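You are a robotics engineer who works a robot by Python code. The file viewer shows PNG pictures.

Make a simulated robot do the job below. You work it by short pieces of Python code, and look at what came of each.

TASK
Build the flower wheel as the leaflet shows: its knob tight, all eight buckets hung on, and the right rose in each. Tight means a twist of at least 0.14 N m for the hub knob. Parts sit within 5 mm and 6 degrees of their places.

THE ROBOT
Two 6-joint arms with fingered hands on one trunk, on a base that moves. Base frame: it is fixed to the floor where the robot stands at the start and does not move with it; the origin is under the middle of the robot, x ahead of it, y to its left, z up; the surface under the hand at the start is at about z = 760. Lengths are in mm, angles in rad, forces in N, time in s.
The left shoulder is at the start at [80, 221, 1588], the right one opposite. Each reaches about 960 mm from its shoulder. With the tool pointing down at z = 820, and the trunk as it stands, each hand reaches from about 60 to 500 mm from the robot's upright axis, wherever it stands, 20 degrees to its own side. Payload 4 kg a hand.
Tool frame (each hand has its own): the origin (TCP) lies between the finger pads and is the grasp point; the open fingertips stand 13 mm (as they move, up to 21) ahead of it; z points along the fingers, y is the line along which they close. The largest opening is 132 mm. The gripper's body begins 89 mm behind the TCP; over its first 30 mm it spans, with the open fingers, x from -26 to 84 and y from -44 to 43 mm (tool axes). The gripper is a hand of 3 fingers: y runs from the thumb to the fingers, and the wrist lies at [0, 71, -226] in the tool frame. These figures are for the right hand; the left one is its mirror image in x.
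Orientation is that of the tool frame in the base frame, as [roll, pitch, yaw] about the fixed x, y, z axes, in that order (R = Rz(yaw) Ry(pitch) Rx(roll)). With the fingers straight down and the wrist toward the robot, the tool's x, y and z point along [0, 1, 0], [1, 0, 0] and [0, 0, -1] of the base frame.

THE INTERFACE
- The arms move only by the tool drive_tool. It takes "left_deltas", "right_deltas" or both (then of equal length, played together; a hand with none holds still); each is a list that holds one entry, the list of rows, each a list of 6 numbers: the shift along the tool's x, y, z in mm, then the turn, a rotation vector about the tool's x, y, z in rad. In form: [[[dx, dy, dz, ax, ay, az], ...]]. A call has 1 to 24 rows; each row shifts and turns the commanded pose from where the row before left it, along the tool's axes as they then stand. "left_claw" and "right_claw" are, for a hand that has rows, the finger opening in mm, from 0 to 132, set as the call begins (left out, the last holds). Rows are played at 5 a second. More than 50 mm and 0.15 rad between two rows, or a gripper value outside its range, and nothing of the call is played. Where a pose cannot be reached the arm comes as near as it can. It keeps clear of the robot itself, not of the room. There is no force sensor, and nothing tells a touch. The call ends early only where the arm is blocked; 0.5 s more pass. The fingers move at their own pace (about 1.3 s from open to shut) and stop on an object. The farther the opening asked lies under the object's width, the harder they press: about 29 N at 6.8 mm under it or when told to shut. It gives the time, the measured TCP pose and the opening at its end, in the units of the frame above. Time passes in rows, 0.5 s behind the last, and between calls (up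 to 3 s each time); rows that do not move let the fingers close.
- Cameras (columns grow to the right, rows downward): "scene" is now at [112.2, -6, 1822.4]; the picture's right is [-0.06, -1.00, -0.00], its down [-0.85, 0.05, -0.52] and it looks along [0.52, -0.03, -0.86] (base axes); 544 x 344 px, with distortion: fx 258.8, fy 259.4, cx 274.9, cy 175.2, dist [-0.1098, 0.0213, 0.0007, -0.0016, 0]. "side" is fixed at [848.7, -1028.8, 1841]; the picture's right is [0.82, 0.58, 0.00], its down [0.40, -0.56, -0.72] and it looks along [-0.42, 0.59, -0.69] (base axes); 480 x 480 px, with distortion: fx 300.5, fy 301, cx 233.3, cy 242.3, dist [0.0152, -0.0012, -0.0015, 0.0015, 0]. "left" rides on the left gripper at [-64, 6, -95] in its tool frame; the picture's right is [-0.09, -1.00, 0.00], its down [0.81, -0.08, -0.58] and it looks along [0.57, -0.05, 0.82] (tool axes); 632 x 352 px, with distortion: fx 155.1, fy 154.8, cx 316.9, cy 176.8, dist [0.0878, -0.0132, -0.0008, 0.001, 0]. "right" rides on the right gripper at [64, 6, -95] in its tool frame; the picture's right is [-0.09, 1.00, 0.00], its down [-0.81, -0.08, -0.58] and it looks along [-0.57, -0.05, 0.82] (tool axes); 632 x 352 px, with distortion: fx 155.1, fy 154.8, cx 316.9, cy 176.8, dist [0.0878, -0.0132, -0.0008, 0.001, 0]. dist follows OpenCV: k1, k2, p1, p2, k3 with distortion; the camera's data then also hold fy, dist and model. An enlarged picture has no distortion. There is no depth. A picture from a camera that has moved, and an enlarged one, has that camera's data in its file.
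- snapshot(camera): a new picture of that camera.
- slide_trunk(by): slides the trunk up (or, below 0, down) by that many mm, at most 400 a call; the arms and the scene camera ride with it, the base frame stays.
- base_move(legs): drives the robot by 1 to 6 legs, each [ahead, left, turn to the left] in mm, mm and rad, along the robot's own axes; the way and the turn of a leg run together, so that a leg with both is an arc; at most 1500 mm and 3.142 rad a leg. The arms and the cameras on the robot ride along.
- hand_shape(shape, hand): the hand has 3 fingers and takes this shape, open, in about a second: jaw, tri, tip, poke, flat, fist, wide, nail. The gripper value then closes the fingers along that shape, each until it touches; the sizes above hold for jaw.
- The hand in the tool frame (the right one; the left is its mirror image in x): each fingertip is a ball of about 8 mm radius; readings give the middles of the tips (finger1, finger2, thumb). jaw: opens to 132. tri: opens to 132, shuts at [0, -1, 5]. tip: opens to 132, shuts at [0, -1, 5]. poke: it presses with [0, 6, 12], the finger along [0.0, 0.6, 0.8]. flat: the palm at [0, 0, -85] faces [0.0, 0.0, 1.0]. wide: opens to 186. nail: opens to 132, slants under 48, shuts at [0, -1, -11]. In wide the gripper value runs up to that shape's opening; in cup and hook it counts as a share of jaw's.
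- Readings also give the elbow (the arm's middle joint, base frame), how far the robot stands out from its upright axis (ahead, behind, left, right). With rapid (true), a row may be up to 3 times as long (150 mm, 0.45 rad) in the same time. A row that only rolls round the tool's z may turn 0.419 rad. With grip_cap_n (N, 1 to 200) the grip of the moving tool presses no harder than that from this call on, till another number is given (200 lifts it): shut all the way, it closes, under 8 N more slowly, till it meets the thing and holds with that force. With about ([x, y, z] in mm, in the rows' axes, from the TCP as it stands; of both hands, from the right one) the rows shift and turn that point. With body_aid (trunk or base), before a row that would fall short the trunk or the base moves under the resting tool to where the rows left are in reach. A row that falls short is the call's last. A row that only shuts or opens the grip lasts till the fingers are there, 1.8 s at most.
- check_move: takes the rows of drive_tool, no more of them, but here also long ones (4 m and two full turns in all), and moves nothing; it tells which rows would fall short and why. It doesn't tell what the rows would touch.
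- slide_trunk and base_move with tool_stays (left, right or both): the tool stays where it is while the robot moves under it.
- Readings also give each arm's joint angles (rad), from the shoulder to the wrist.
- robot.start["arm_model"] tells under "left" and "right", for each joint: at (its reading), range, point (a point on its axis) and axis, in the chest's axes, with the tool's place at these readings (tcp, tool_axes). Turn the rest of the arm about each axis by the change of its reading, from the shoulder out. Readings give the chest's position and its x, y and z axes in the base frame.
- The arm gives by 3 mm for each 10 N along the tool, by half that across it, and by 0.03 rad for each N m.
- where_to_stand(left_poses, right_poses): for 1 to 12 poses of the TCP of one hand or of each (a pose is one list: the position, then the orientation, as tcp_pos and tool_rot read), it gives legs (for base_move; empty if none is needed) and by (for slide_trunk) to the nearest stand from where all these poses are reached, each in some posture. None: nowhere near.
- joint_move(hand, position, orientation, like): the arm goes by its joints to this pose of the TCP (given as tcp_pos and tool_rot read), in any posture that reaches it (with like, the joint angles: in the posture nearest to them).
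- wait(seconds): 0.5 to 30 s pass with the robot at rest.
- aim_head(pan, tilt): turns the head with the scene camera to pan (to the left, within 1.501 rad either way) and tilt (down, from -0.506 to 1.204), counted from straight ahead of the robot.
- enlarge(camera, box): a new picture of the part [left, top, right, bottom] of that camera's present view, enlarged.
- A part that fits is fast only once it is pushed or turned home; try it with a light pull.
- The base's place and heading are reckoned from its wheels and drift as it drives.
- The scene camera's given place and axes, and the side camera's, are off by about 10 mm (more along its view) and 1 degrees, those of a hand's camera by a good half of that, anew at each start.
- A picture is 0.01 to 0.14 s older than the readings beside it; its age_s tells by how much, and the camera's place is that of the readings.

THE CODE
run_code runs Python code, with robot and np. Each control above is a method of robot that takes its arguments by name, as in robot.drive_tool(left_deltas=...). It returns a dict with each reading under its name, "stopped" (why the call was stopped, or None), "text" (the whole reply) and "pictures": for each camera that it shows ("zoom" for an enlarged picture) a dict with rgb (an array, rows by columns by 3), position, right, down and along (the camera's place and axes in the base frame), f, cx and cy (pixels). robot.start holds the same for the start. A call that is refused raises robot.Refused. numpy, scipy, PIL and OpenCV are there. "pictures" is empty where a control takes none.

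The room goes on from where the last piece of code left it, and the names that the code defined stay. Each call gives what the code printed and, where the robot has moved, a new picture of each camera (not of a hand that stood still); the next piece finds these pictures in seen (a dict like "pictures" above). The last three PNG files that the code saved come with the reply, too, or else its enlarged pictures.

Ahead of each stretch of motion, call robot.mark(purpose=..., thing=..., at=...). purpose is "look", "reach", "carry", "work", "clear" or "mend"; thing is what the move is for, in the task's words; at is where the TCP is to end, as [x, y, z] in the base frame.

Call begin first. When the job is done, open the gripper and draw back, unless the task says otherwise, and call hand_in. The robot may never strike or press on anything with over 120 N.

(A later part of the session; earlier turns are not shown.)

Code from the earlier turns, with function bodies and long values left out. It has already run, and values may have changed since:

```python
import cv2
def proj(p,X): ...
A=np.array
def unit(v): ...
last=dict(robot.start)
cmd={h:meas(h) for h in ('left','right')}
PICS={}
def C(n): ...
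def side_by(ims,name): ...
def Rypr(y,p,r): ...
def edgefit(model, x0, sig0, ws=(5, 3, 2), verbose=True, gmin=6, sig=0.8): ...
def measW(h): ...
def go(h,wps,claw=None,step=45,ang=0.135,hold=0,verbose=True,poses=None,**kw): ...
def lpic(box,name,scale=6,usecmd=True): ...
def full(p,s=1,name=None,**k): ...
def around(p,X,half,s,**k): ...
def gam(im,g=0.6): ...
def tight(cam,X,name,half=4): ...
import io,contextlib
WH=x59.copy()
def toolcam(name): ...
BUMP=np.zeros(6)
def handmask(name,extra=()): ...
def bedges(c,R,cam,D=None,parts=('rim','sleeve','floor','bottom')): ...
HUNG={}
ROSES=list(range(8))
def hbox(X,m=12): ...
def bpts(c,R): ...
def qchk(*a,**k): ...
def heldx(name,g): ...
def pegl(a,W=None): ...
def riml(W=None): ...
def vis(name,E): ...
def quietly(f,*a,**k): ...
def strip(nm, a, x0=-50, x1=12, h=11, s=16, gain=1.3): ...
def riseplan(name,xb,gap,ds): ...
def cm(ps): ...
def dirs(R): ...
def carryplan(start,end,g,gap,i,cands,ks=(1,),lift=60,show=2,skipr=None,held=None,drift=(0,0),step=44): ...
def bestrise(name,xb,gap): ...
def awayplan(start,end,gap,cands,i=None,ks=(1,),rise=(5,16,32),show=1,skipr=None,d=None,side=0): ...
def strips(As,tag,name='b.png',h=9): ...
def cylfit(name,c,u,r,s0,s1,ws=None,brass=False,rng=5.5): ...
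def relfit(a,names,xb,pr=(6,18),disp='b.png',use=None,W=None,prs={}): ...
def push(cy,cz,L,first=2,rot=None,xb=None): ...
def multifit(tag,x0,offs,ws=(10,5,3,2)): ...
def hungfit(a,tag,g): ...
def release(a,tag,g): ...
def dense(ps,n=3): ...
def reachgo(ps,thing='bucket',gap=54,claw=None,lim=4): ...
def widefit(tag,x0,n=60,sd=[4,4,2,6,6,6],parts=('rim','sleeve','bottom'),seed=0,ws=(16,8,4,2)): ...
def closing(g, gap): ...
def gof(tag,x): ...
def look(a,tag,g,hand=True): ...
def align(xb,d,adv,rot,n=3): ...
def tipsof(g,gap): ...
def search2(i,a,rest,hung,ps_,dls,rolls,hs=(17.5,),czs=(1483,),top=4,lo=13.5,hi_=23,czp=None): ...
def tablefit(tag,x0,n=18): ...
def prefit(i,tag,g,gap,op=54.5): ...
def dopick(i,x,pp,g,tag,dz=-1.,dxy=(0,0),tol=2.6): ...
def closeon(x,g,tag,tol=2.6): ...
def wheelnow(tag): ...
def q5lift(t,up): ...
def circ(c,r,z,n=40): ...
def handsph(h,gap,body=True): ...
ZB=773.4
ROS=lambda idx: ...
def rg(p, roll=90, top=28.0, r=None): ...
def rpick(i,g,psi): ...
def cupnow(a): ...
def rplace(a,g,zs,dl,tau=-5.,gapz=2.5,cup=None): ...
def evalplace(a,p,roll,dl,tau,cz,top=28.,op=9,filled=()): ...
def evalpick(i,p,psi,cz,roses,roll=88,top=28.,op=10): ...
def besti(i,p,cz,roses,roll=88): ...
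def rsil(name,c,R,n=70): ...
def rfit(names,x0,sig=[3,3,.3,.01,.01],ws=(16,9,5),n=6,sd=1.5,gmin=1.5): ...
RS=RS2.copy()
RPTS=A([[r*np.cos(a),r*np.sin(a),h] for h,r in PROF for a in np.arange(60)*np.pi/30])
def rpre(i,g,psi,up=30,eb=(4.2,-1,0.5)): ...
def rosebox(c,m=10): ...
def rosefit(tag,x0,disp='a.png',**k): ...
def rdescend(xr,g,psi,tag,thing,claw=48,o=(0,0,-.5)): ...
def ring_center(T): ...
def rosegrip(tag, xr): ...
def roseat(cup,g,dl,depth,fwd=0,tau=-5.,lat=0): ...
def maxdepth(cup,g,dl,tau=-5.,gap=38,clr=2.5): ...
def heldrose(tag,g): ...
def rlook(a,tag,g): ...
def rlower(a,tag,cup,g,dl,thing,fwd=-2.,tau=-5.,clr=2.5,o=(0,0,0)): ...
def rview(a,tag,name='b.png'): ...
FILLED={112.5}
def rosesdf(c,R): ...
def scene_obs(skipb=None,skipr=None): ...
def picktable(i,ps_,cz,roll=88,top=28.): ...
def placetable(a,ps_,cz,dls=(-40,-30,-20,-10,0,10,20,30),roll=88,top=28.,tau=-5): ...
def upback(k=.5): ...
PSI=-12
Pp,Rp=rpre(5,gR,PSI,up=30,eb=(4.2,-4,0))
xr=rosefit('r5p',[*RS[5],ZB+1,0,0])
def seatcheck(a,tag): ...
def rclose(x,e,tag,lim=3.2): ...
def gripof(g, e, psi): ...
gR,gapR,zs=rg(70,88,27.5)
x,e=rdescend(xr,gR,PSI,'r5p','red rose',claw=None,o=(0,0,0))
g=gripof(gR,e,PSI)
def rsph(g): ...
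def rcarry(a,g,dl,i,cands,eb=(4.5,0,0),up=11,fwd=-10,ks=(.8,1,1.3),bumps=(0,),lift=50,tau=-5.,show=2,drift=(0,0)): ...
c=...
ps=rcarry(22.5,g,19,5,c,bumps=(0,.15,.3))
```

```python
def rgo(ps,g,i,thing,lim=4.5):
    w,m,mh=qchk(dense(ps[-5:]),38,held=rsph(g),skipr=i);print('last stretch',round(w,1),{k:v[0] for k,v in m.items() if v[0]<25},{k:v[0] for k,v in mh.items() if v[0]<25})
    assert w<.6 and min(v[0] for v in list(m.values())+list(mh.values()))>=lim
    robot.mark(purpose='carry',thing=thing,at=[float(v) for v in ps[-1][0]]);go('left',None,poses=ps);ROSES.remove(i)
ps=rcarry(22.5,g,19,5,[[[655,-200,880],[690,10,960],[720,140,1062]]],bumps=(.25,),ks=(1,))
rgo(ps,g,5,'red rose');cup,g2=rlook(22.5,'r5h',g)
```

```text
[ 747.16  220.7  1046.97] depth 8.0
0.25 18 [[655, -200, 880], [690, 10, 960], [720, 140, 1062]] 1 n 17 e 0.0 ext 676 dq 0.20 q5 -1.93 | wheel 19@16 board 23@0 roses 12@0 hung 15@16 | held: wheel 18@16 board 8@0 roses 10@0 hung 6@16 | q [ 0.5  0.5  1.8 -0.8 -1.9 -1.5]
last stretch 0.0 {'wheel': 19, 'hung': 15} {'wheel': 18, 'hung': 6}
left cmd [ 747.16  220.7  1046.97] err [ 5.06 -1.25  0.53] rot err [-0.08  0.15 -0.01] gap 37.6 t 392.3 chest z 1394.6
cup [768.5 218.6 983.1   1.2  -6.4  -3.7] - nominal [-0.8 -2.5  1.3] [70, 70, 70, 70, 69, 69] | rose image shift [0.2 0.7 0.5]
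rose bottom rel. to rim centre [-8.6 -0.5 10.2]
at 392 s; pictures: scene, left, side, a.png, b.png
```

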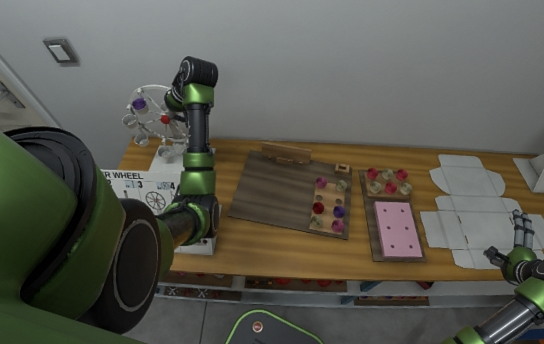

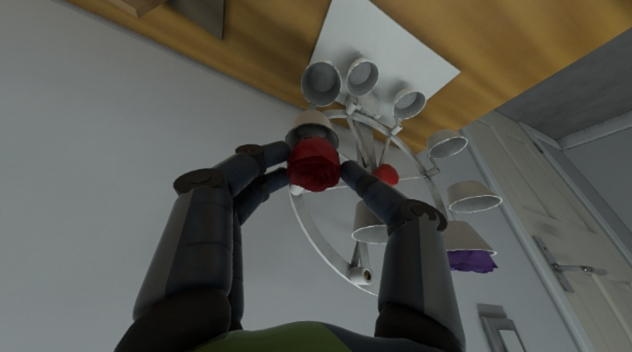

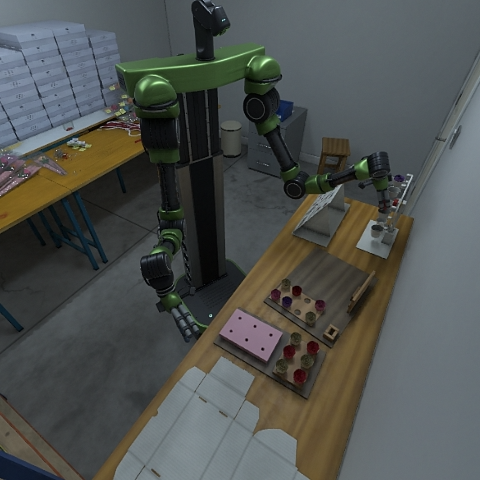

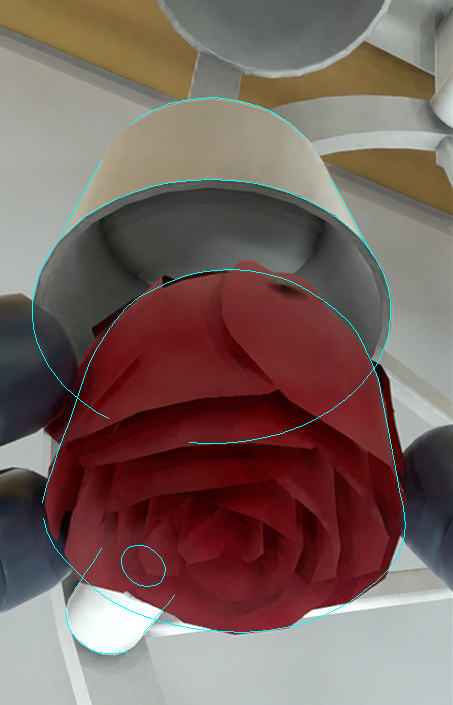

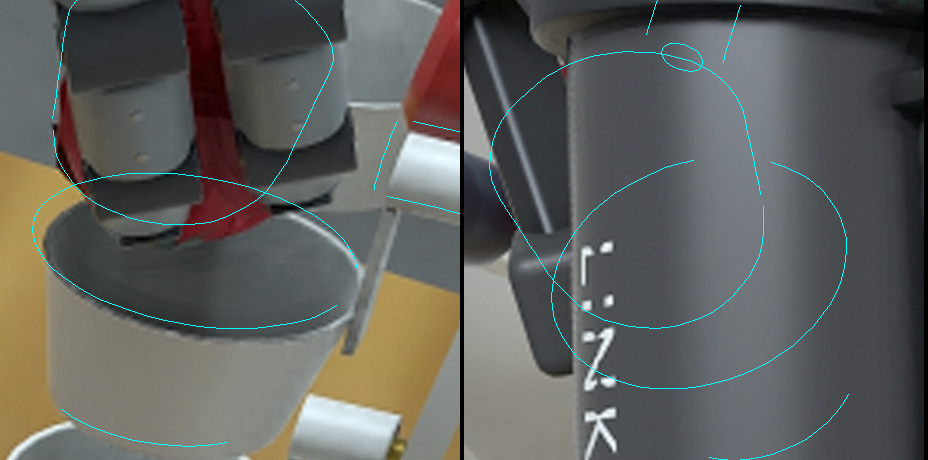

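```python
def plumb(cup):
    c,R=cup;rim=c+R@[0,0,28.3];R2=Rypr(WH[3],-5.5,0);return rim-R2@[0,0,28.3],R2
def rput(a,tag,cup,g,dl,thing,claw=50,**k):
    rlower(a,tag,plumb(cup),g,dl,thing,**k);rview(a,tag+'i','a.png')
    robot.mark(purpose='clear',thing=thing,at=[float(v) for v in cmd['left'][0]])
    go('left',None,poses=[cmd['left']],claw=claw);rview(a,tag+'j');strip(tag+'jd',a).save('c.png');FILLED.add(a)
rput(22.5,'r5h',cup,g2,19,'red rose',fwd=-1.8,clr=3.)
```

```text
depth 7.5
move [  8.5  -0.  -16.9] [-0. -0.  0.]
left cmd [ 755.68  220.69 1030.1 ] err [ 7.44 -0.8   0.7 ] rot err [-0.08  0.15 -0.01] gap 37.6 t 393.2 chest z 1394.6
left cmd [ 755.68  220.69 1030.1 ] err [ 7.64 -1.3   0.4 ] rot err [-0.08  0.15 -0.01] gap 48.6 t 394.4 chest z 1394.6
at 394 s; pictures: scene, left, side, a.png, b.png, c.png
```

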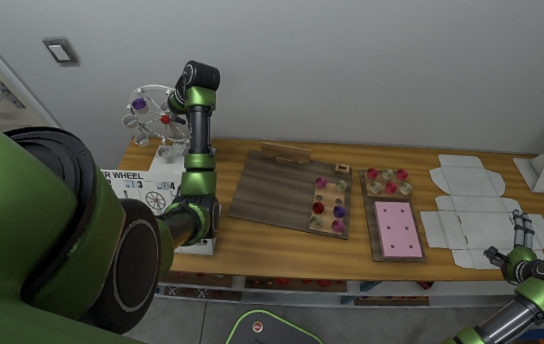

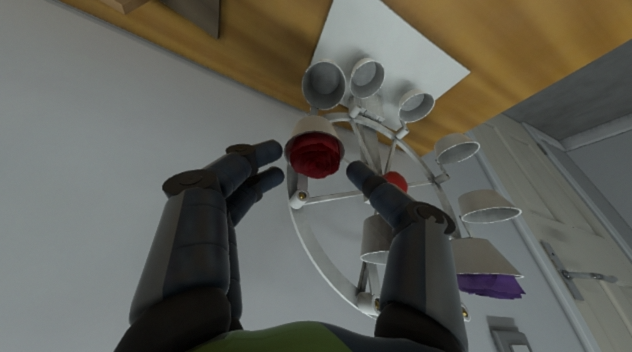

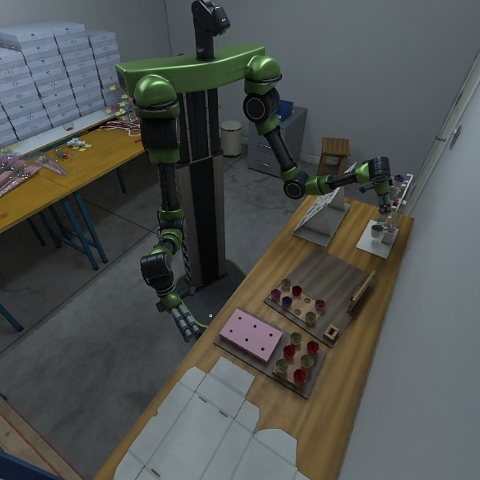

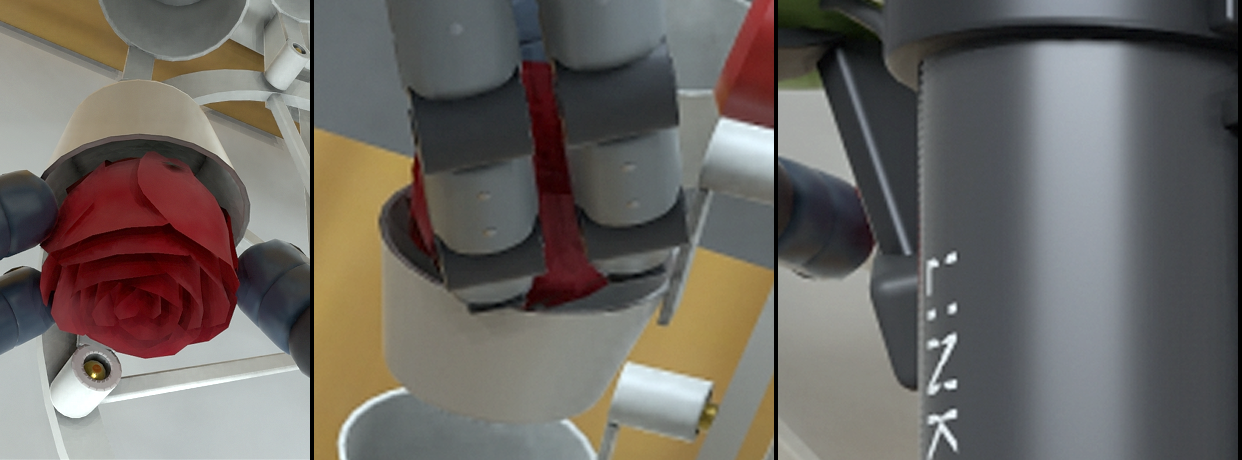

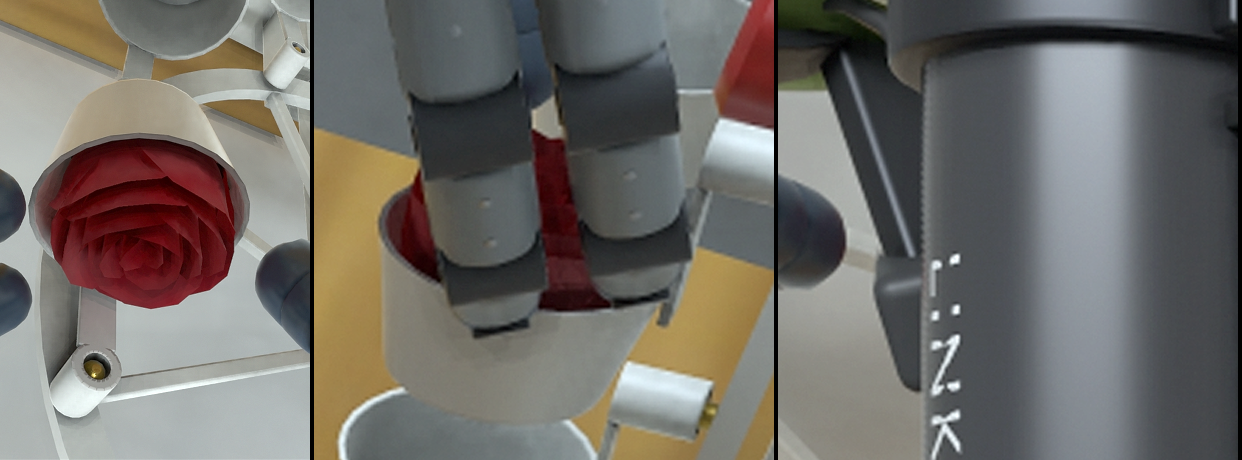

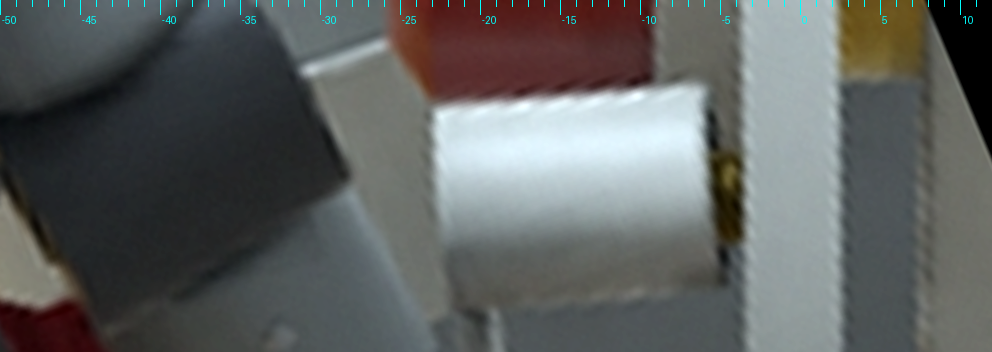

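```python
gR,gapR,zs=rg(74,88,27.5);PSI=-49;Pp,Rp=rpre(6,gR,PSI,up=32,eb=(4.8,-2,1))
c=[[o,[x2,0,z2],[700,-205,885]] for o in([-25,-20,3],[-20,-30,5]) for x2,z2 in((700,980),(700,940))]
BUMP[4]=.15;ps=awayplan(cmd['left'],(Pp,Rp),49,c,ks=(1,1.4),d=upback(1.),rise=(10,26),show=1);BUMP[:]=0
reachgo(ps,'pink rose',49)
xr=rosefit('r6p',[*RS[6],ZB+1,0,0]);print(xr[:2]-RS[6],toolcam('r6p')[0]-cmd['left'][0])
side_by(seatcheck(22.5,'q2'),'b.png')
```

```text
30 [[-25, -20, 3], [700, 0, 980], [700, -205, 885]] 1.4 n 14 e 0.0 ext 624 dq 0.19 q5 -1.95 | wheel 21@0 roses 8@13 hung 9@0 | held:  | q [-0.3  0.4  1.3 -0.7 -1.3 -1.6]
last stretch {'roses': 8}
left cmd [ 707.47 -235.73  832.83] err [ 5.81 -0.72  1.67] rot err [ 0.06 -0.05 -0.11] gap 49.4 t 397.9 chest z 1394.8
rose [ 715.4 -241.9  774.3   -0.    -0. ] spread [1.5 0.6 1. ] med 1.79
[0.05 0.83] [ 4.39 -0.76  1.33]
at 398 s; pictures: scene, left, side, a.png, b.png
```

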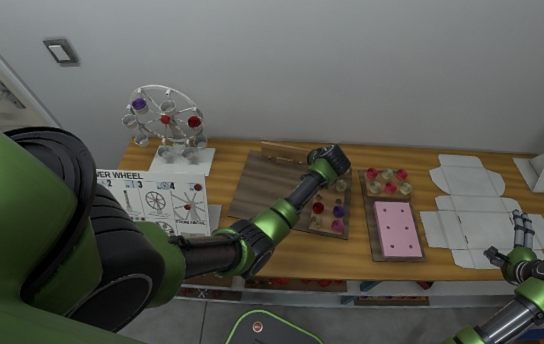

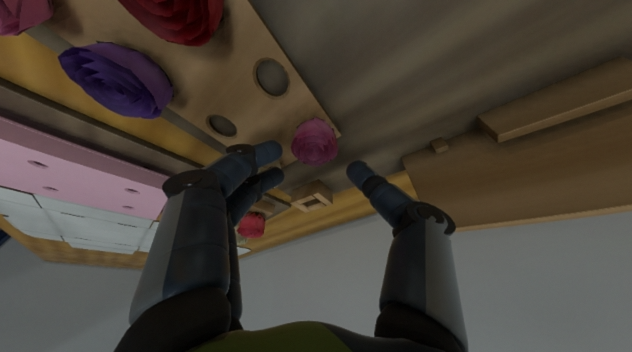

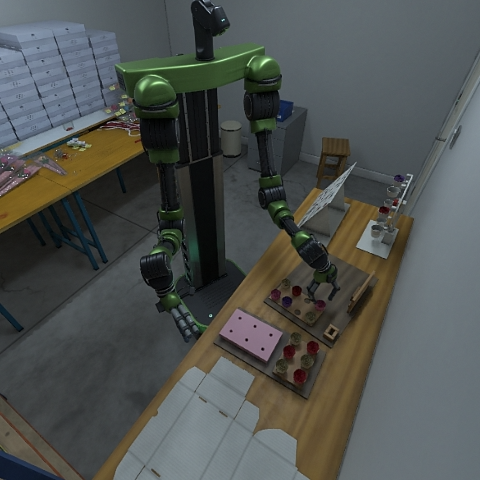

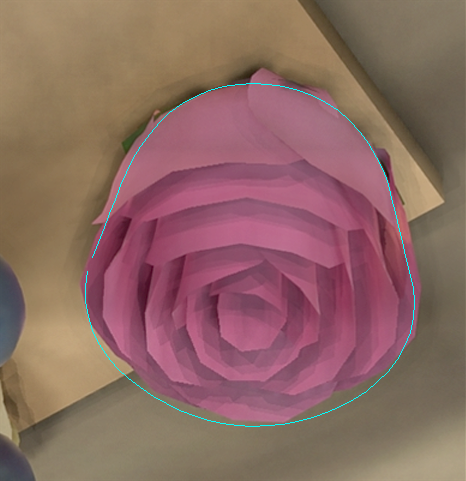

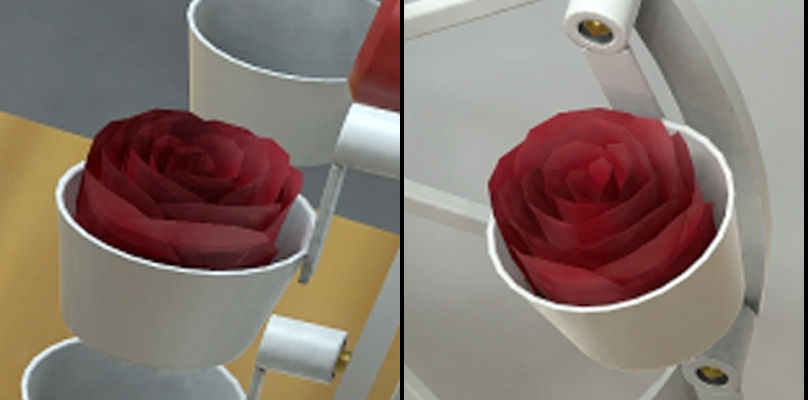

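```python
x,e=rdescend(xr,gR,PSI,'r6p','pink rose',claw=None,o=(0,0,0))
rclose(x,e,'r6c');g=gripof(gR,e,PSI)
c=[[[700,-150,885],[x1,90,z1],[x2,y2,z2]] for x1,z1 in((690,990),(690,1030)) for x2,y2,z2 in((690,420,1060),(700,450,1060),(680,440,1062))]
ps=rcarry(157.5,g,-38,6,c,eb=(5,-1.5,-.5),ks=(.8,1))
```

```text
left cmd [ 710.85 -239.51  801.74] err [ 6.61 -0.67 -0.64] rot err [-0.06 -0.01 -0.02] gap 49.4 t 399.7 chest z 1394.8
rose [ 716.  -240.7  773.4   -0.    -0. ] spread [1.4 1.2 0.3] med 1.91
tool-ideal (fwd,left,up) [ 1.1 -1.2 -0.4]
left cmd [ 710.85 -239.51  801.74] err [ 6.91 -0.47 -0.84] rot err [-0.1   0.03 -0.04] gap 37.3 t 400.7 chest z 1394.8
[[-12.1, 27.3, 4.0], [12.4, 26.2, 5.3], [-0.6, -27.5, 3.1]]
grip [-0.2  0.4 28.3] ring r 28.5 tip heights [21.4 26.9 24.9]
[ 741.43  462.62 1048.59] depth 10.0
0 18 [[700, -150, 885], [690, 90, 990], [680, 440, 1062]] 0.8 n 22 e 0.0 ext 641 dq 0.14 q5 -1.60 | wheel 24@21 board 26@0 roses 20@0 hung 17@21 | held: wheel 18@21 board 9@0 roses 37@0 hung 7@21 | q [ 1.   0.7  1.4  0.1 -1.3 -2.7]
at 401 s; pictures: scene, left, side, b.png, a.png
```

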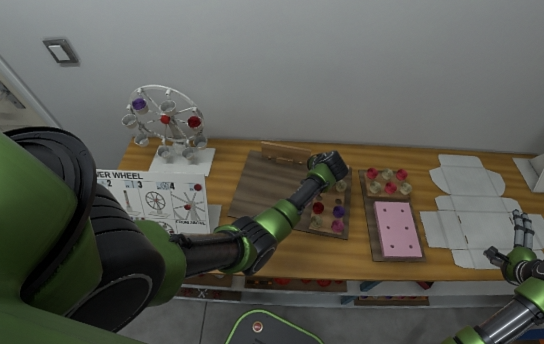

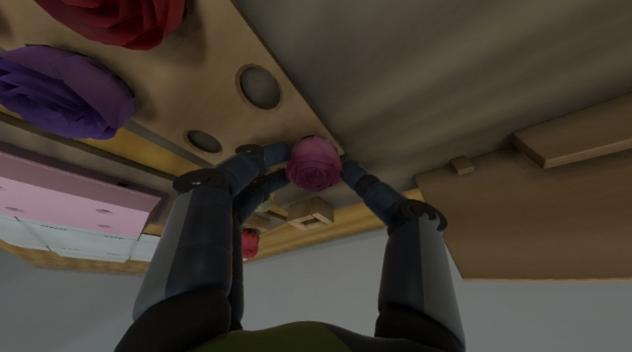

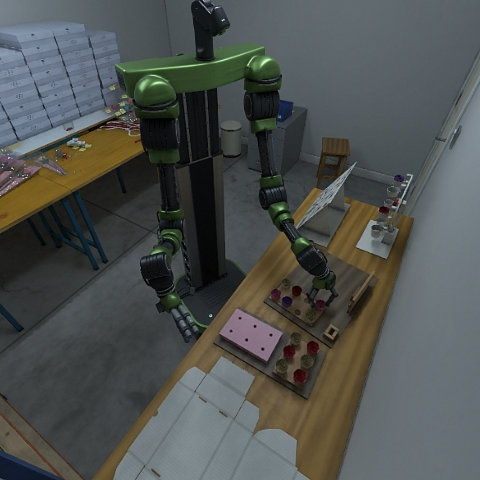

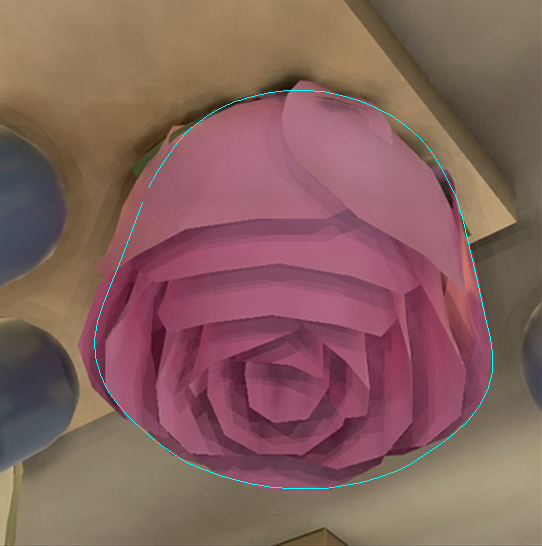

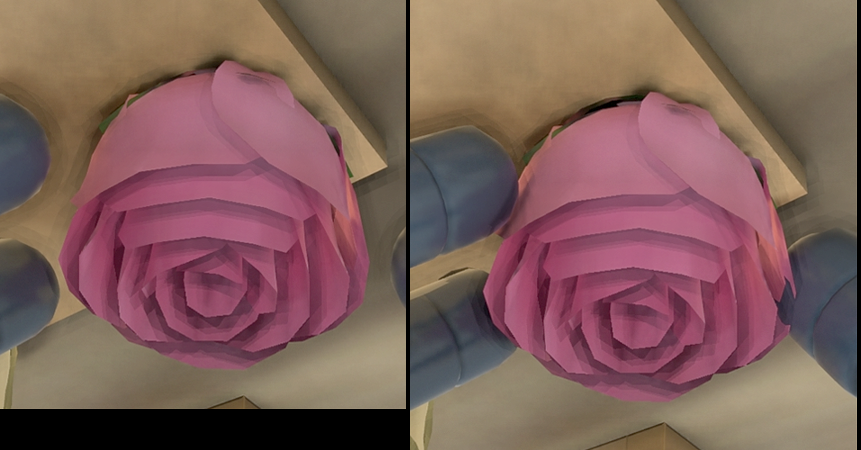

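```python
rgo(ps,g,6,'pink rose');cup,g2=rlook(157.5,'r6h',g)
```

```text
last stretch 0.0 {'wheel': 24, 'hung': 17} {'wheel': 18, 'hung': 7}
left cmd [ 741.43  462.62 1048.59] err [ 2.13 -2.42 -1.69] rot err [-0.17  0.21 -0.01] gap 37.2 t 406.5 chest z 1392.8
cup [762.  462.9 984.    1.1  -5.9   1.5] - nominal [-0.3  1.8  2.4] [83, 83, 82, 82, 82, 82] | rose image shift [ 0.3 -0.3  0.7]
rose bottom rel. to rim centre [-11.9  -1.1   8.7]
at 406 s; pictures: scene, left, side, a.png, b.png
```

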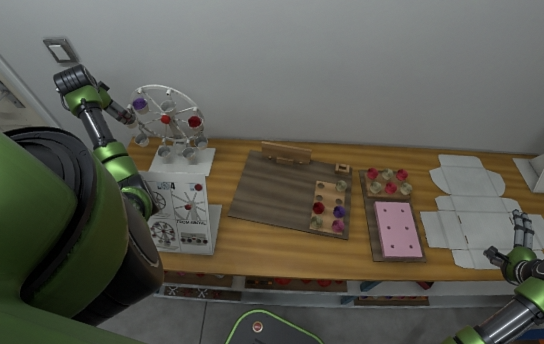

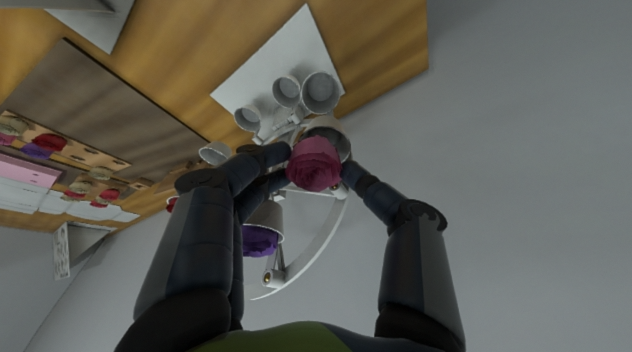

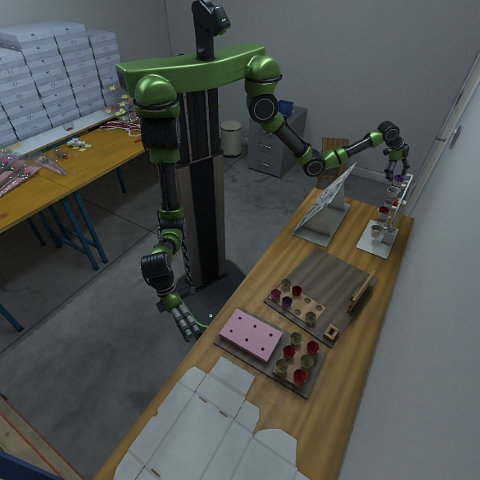

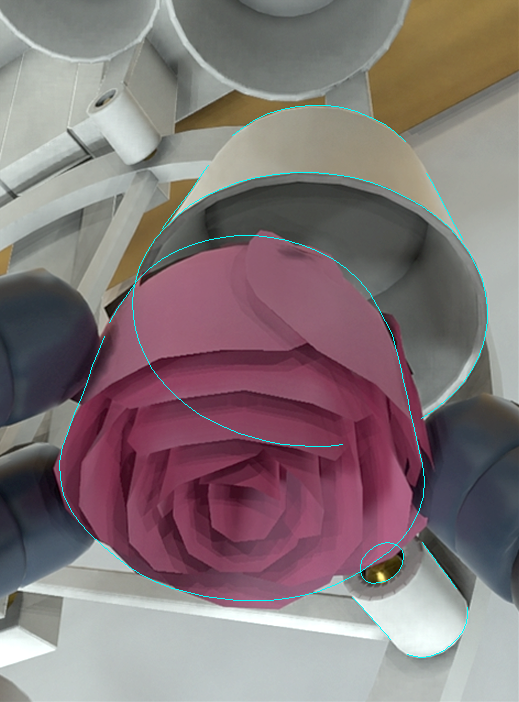

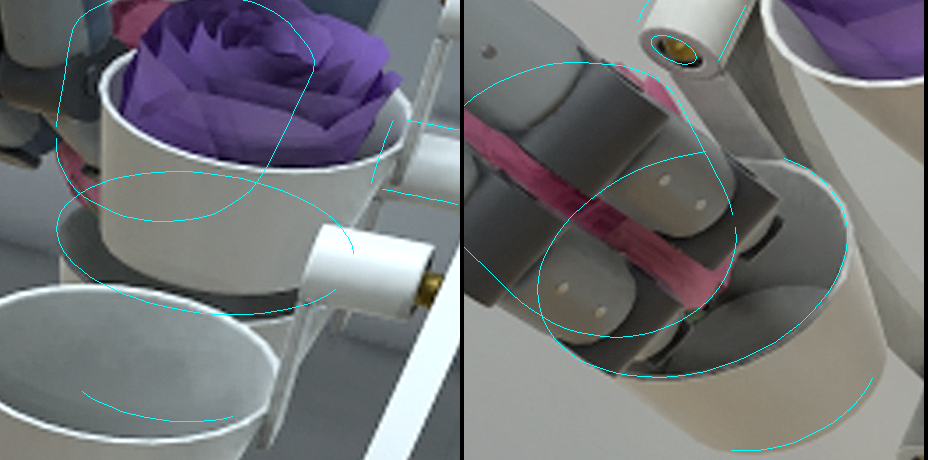

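```python
rput(157.5,'r6h',cup,g2,-38,'pink rose',fwd=-2.8,clr=3.);picktable(7,(80,76),1394)
```

```text
depth 9.5
move [ 10.7   1.5 -17.1] [0. 0. 0.]
left cmd [ 752.1   464.11 1031.51] err [ 3.77 -1.57 -0.01] rot err [-0.17  0.21 -0.01] gap 37.2 t 407.3 chest z 1392.8
left cmd [ 752.1   464.11 1031.51] err [ 3.67 -1.47 -0.31] rot err [-0.17  0.21 -0.01] gap 49.3 t 408.5 chest z 1392.8
80 -70:r29,e680,q-1.14 -63:r30,e684,q-1.20 -56:r33,e690,q-1.27 -49:r36,e696,q-1.34 -42:r40,e704,q-1.40 -35:r44,e711,q-1.46
76 -70:r28,e670,q-1.09 -63:r28,e674,q-1.16 -56:r30,e679,q-1.24 -49:r33,e685,q-1.31 -42:r36,e692,q-1.38 -35:r40,e700,q-1.44 -28:r44,e708,q-1.51
at 409 s; pictures: scene, left, side, a.png, b.png, c.png
```

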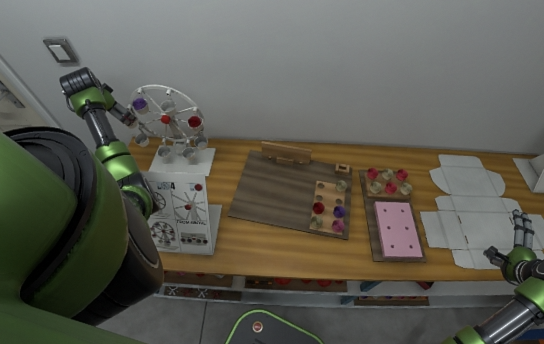

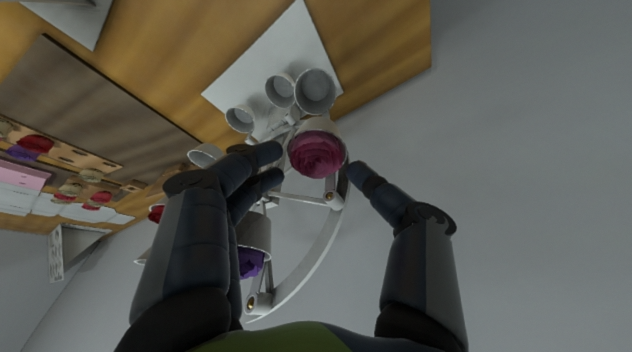

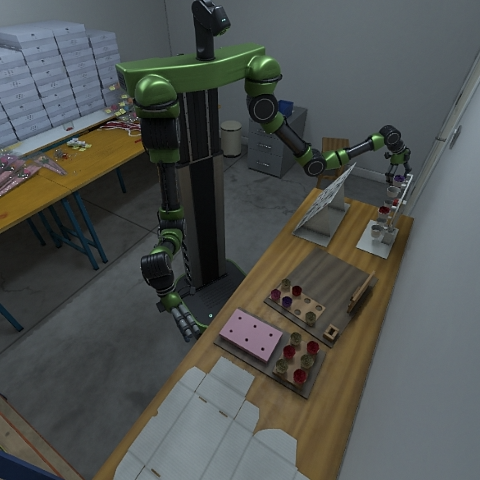

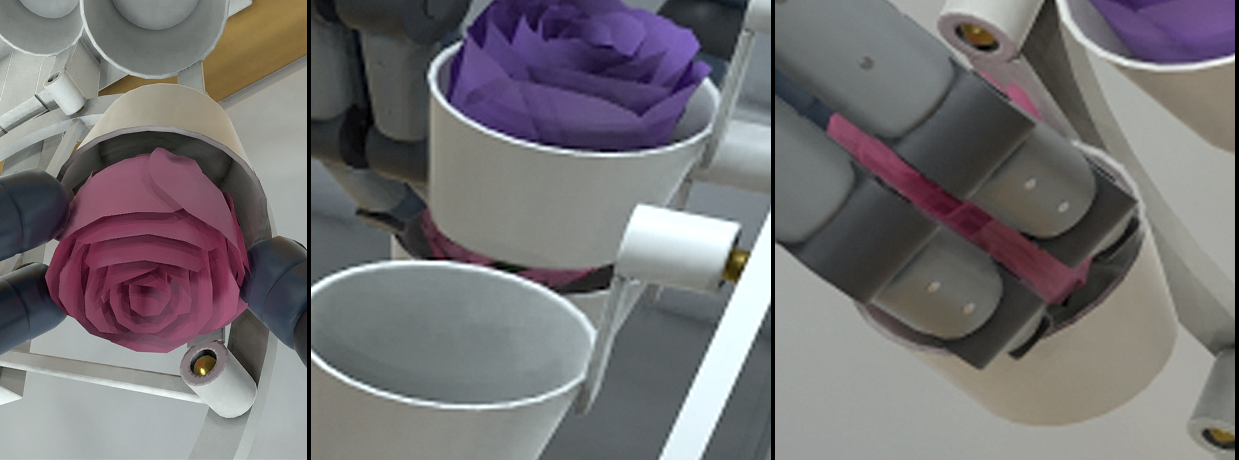

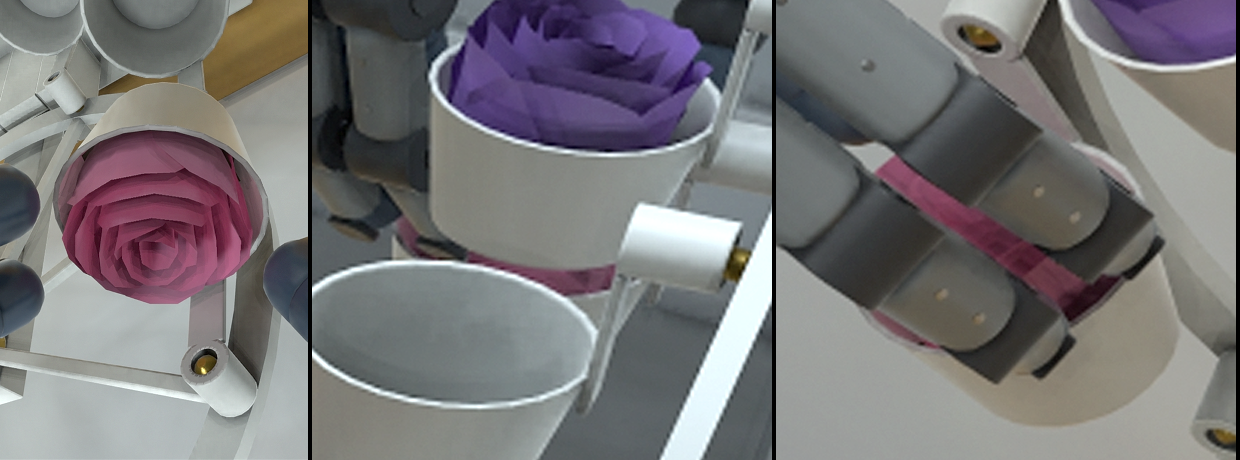

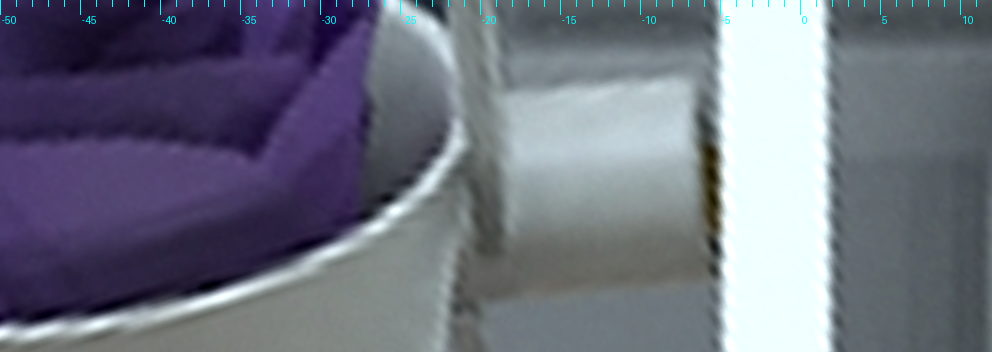

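```python
gR,gapR,zs=rg(80,88,27.);PSI=-49;Pp,Rp=rpre(7,gR,PSI,up=32,eb=(5.5,-2,1))
c=[[o,[x1,380,z1],[x2,30,z2],[700,-275,885]] for o in([-30,5,5],[-28,-5,8]) for x1,z1 in((680,1065),(675,1055)) for x2,z2 in((685,1010),(690,970))]
ps=awayplan(cmd['left'],(Pp,Rp),49,c,ks=(1,1.4),d=upback(1.),rise=(10,26),show=1)
reachgo(ps,'cream rose',49)
xr=rosefit('r7p',[*RS[7],ZB+1,0,0]);print(xr[:2]-RS[7],toolcam('r7p')[0]-cmd['left'][0])
side_by(seatcheck(157.5,'q3'),'b.png')
```

```text
20 [[-30, 5, 5], [675, 380, 1055], [685, 30, 1010], [700, -275, 885]] 1.4 n 22 e 0.0 ext 678 dq 0.22 q5 -1.76 | wheel 26@0 roses 10@21 hung 11@0 | held:  | q [-0.4  0.6  0.9 -0.7 -1.4 -1.5]
last stretch {'roses': 10}
left cmd [ 700.88 -313.18  833.95] err [ 3.29 -1.13  4.85] rot err [0.05 0.23 0.01] gap 49.9 t 414.3 chest z 1393.7
rose [ 708.4 -316.9  773.3   -0.     0. ] spread [0.9 2.  1.3] med 2.0
[0.33 1.72] [ 2.94 -1.18  2.57]
at 414 s; pictures: scene, left, side, a.png, b.png
```

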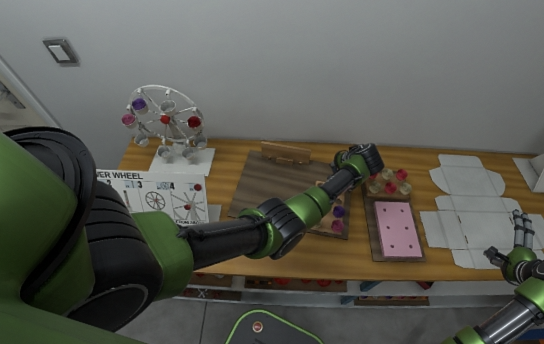

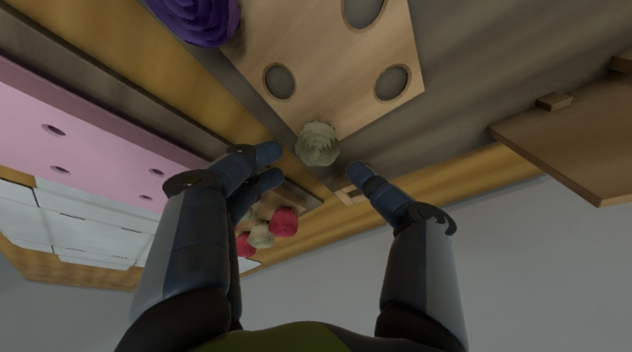

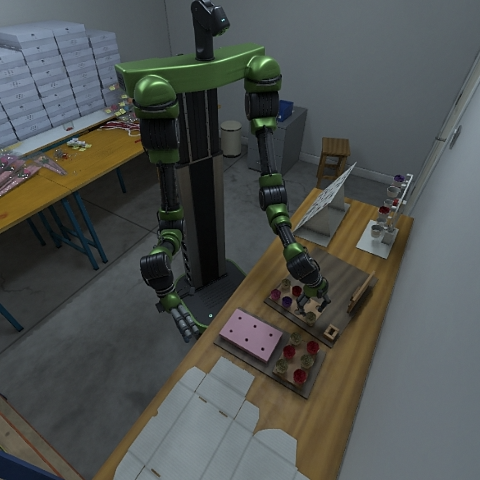

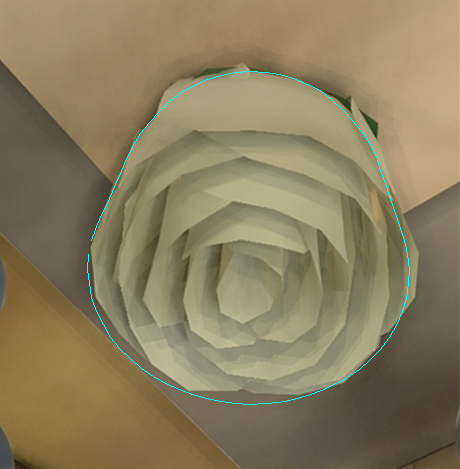

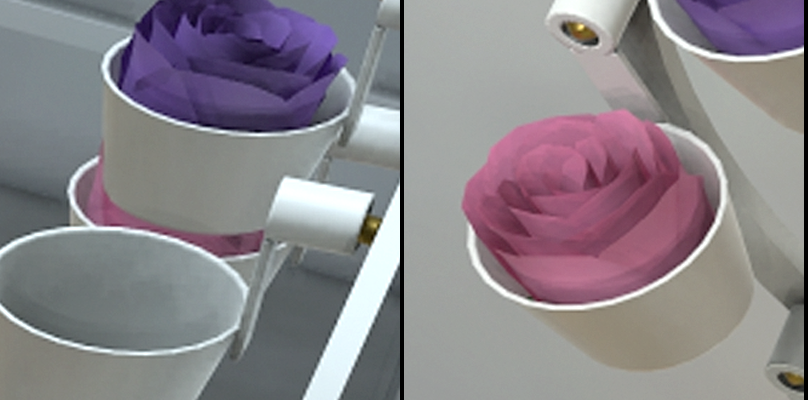

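```python
xr[2]=774.
x,e=rdescend(xr,gR,PSI,'r7p','cream rose',claw=None,o=(-.8,0,.5))
rclose(x,e,'r7c');g=gripof(gR,e,PSI)
c=[[[700,-220,885],[x1,40,z1],[x2,y2,z2]] for x1,z1 in((690,1000),(690,1040)) for x2,y2,z2 in((705,220,1138),(700,240,1135),(712,200,1142))]
ps=rcarry(67.5,g,-15,7,c,eb=(4.5,-1,.5),ks=(.8,1),bumps=(0,.15))
```

```text
left cmd [ 704.81 -314.38  801.61] err [ 4.76 -1.15  0.69] rot err [0.13 0.31 0.01] gap 49.9 t 415.4 chest z 1393.7
rose [ 707.1 -316.7  774.3    0.     0. ] spread [1.8 0.8 0.6] med 1.3
tool-ideal (fwd,left,up) [ 1.5  0.8 -1.8]
left cmd [ 704.81 -314.38  801.61] err [ 4.86 -1.35  0.79] rot err [0.13 0.31 0.01] gap 37.8 t 416.5 chest z 1393.7
[[-12.4, 27.2, 5.0], [13.4, 25.5, 5.1], [-0.2, -27.0, 4.2]]
grip [ 0.5  1.5 27.9] ring r 28.2 tip heights [21.  25.3 23.6]
[ 747.62  293.34 1117.72] depth 10.5
0 23 [[700, -220, 885], [690, 40, 1000], [700, 240, 1135]] 0.8 n 20 e 0.0 ext 692 dq 0.19 q5 -1.90 | wheel 32@19 board 27@0 roses 35@0 hung 25@19 | held: wheel 18@19 board 9@0 hung 6@19 | q [ 0.7  0.6  1.8 -0.5 -1.8 -2.3]
0.15 23 [[700, -220, 885], [690, 40, 1000], [700, 240, 1135]] 0.8 n 20 e 0.0 ext 692 dq 0.21 q5 -1.88 | wheel 32@19 board 27@0 roses 35@0 hung 25@19 | held: wheel 18@19 board 9@0 hung 6@19 | q [ 0.7  0.6  1.8 -0.5 -1.8 -2.3]
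at 416 s; pictures: scene, left, side, b.png, a.png
```

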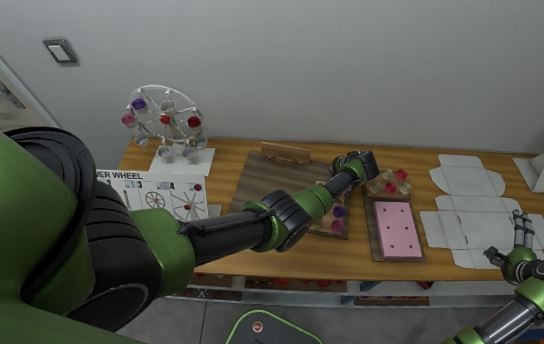

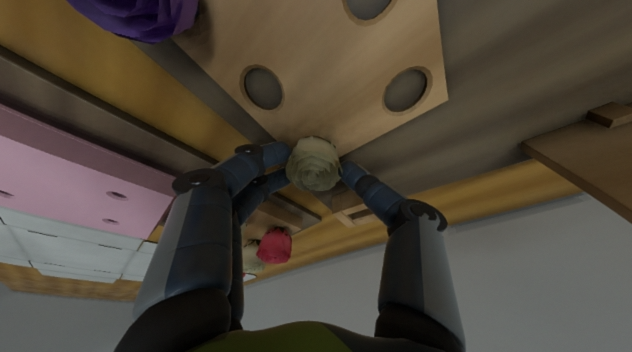

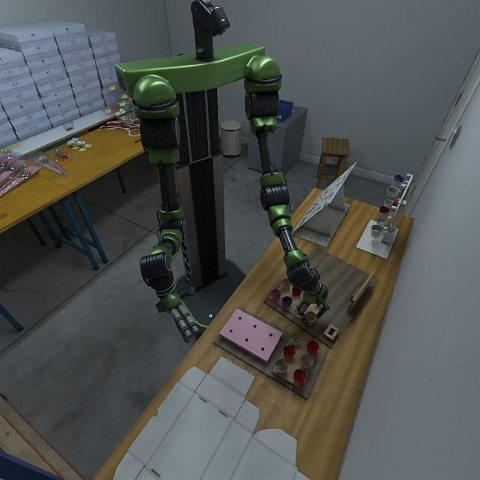

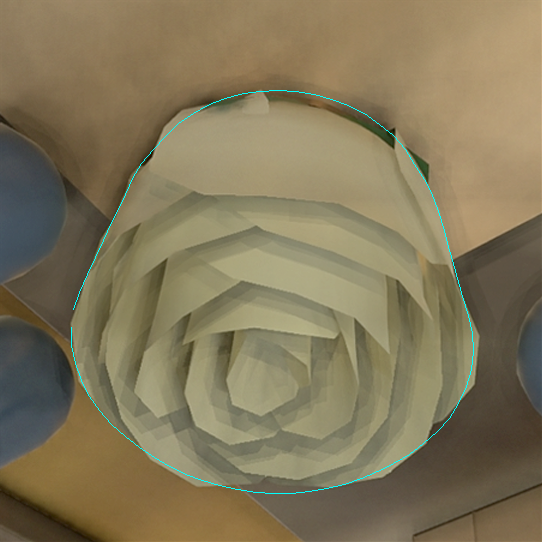

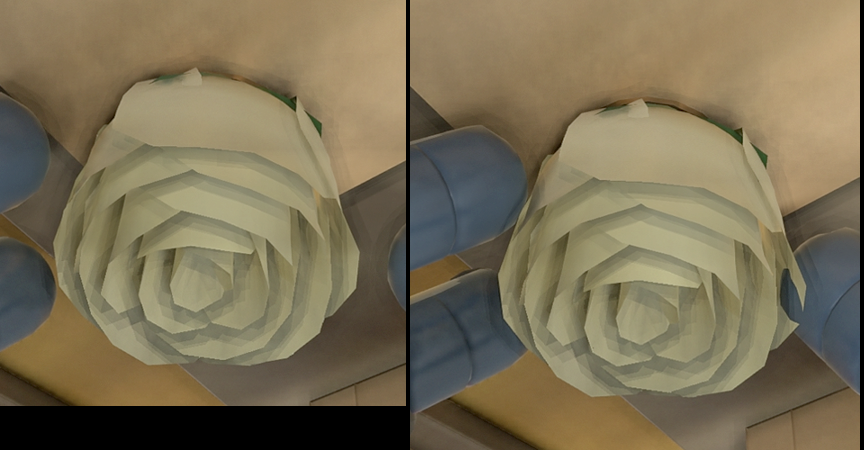

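```python
rgo(ps,g,7,'cream rose');cup,g2=rlook(67.5,'r7h',g)
```

```text
last stretch 0.0 {} {'wheel': 18, 'hung': 6}
left cmd [ 747.62  293.34 1117.72] err [ 7.28 -1.5  -0.42] rot err [-0.08  0.04 -0.05] gap 37.3 t 421.6 chest z 1394.7
cup [ 770.2  292.1 1050.3    0.2  -10.1   -0.2] - nominal [ 3.   0.7 -1.9] [56, 56, 56, 55, 55, 54] | rose image shift [0.4 0.8 0.2]
rose bottom rel. to rim centre [-8.  -1.2 13.4]
at 422 s; pictures: scene, left, side, a.png, b.png
```

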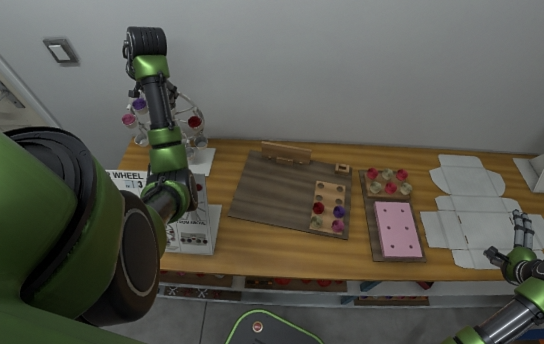

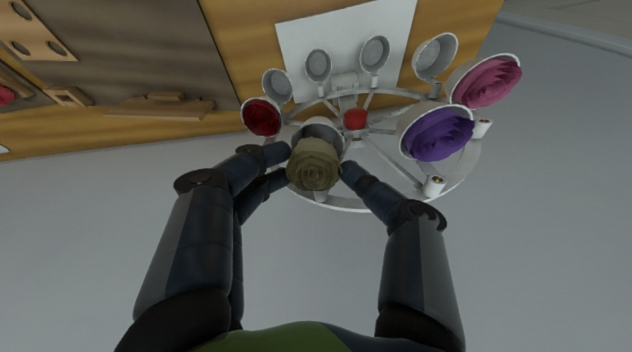

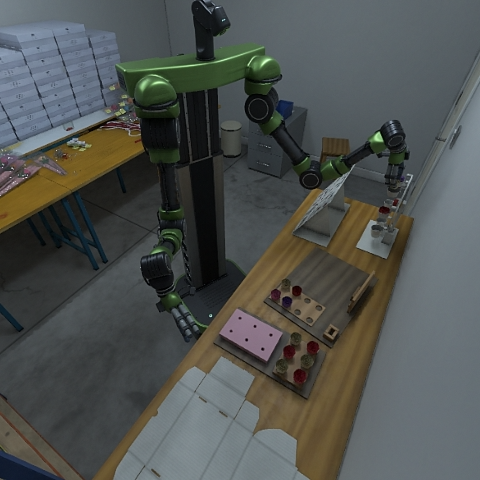

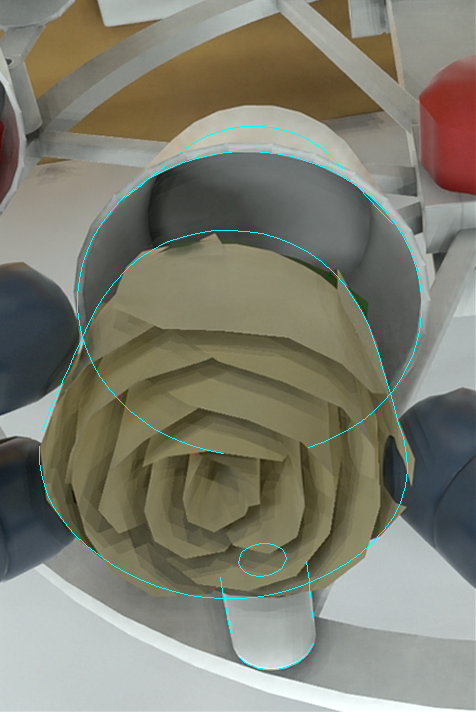

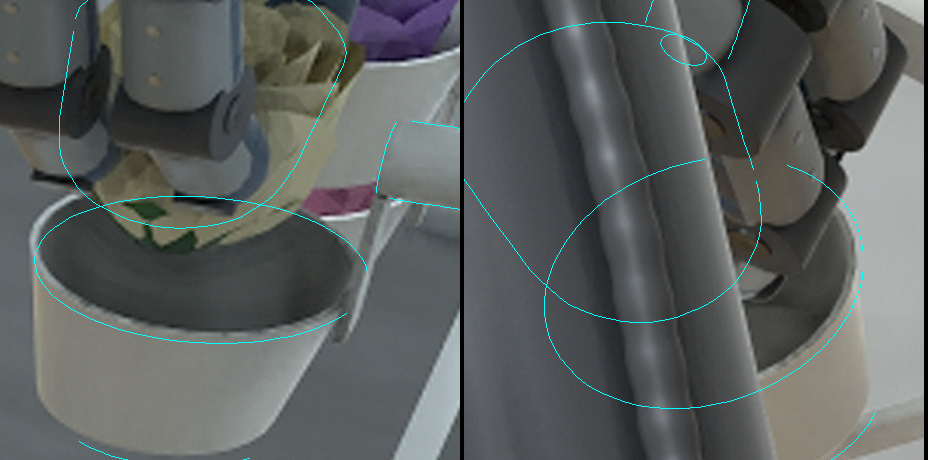

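```python
def cupfit(tag,a,disp='a.png',extra=()):
    c,Rc=HUNG[a];R=Rypr(WH[3]-.5,-5.7,0);cam=C(tag)['position'];E=[e-c for e in bedges(c,R,cam,parts=('rim','sleeve','bottom','wall'))];m=lambda x:[(tag,c+A(x)+e) for e in E];res=[]
    for o in [[i,j,k] for i in(-4,-1.5,1) for j in(-2,0,2) for k in(-.5,2)]:
        x,t=quietly(edgefit,m,o,[3,3,3],ws=(12,6,3,2),gmin=3,sig=.8);res.append((int(t.split('inl')[1].split()[0]),x))
    res.sort(key=lambda t:-t[0]);x=res[0][1];print('cup - nominal',[(n,v.round(1).tolist()) for n,v in res[:4]])
    gam(full(PICS[tag],1.1,gain=1.4,lines=[e for _,e in m(x)]+list(extra)),.8).save(disp);return c+x,R
def rlook(a,tag,g,new=True):
    c,Rc=HUNG[a];Rr=cmd['left'][1]@g[1].T;cr=measW('left')[0]-Rr@g[0]
    if new: lpic(hbox(np.vstack([bpts(c,Rc),cr+RPTS[::9]@Rr.T]),8),tag);tight('side',c+[0,0,35],tag+'d');tight('scene',c+[0,0,35],tag+'s')
    handmask(tag);cr,Rr=heldrose(tag,g);S=rsil(tag,cr,Rr)
    xs=np.median([quietly(edgefit,lambda x:[(tag,cr+A(x)+S@Rr.T)],o,[1.5,1.5,.3],ws=(14,8,5),gmin=1.5,sig=1.5)[0] for o in([0,0,0],[1,1,0],[-1,1,0],[1,-1,0],[-1,-1,0])],0)
    Lr=cr+xs+S@Rr.T;m=PICS[tag]['mask'].astype(np.uint8);cv2.fillPoly(m,[proj(C(tag),Lr).astype(np.int32)],1);PICS[tag]['mask']=cv2.dilate(m,np.ones((13,13),np.uint8))>0
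    cc,Rcc=cupfit(tag,a,extra=[Lr]);cr2=cr+xs*.6;print('rose image shift',xs.round(1),'rose bottom rel. to rim centre',(Rcc.T@(cr2-cc)-[0,0,28.3]).round(1))
    with contextlib.redirect_stdout(io.StringIO()): side_by([gam(around(nm,c+[0,0,35],hh,230/hh,gain=1.3,lines=bedges(cc,Rcc,C(nm)['position'],parts=('rim','sleeve','bottom'))+[cr2+rsil(nm,cr2,Rr)@Rr.T]),.85) for nm,hh in((tag+'d',140),(tag+'s',160))],'b.png')
    Pt,Rt=toolcam(tag);return (cc,Rcc),(Rr.T@(Pt-cr2),g[1])
cup,g2=rlook(67.5,'r7h',g,new=False)
```

```text
cup - nominal [(54, [-2.0, 0.4, 0.7]), (54, [-2.0, 0.4, 0.7]), (54, [-2.0, 0.4, 0.7]), (54, [-2.0, 0.4, 0.7])]
rose image shift [0.4 0.8 0.2] rose bottom rel. to rim centre [-6.5 -0.6  9.7]
at 422 s; pictures: a.png, b.png
```

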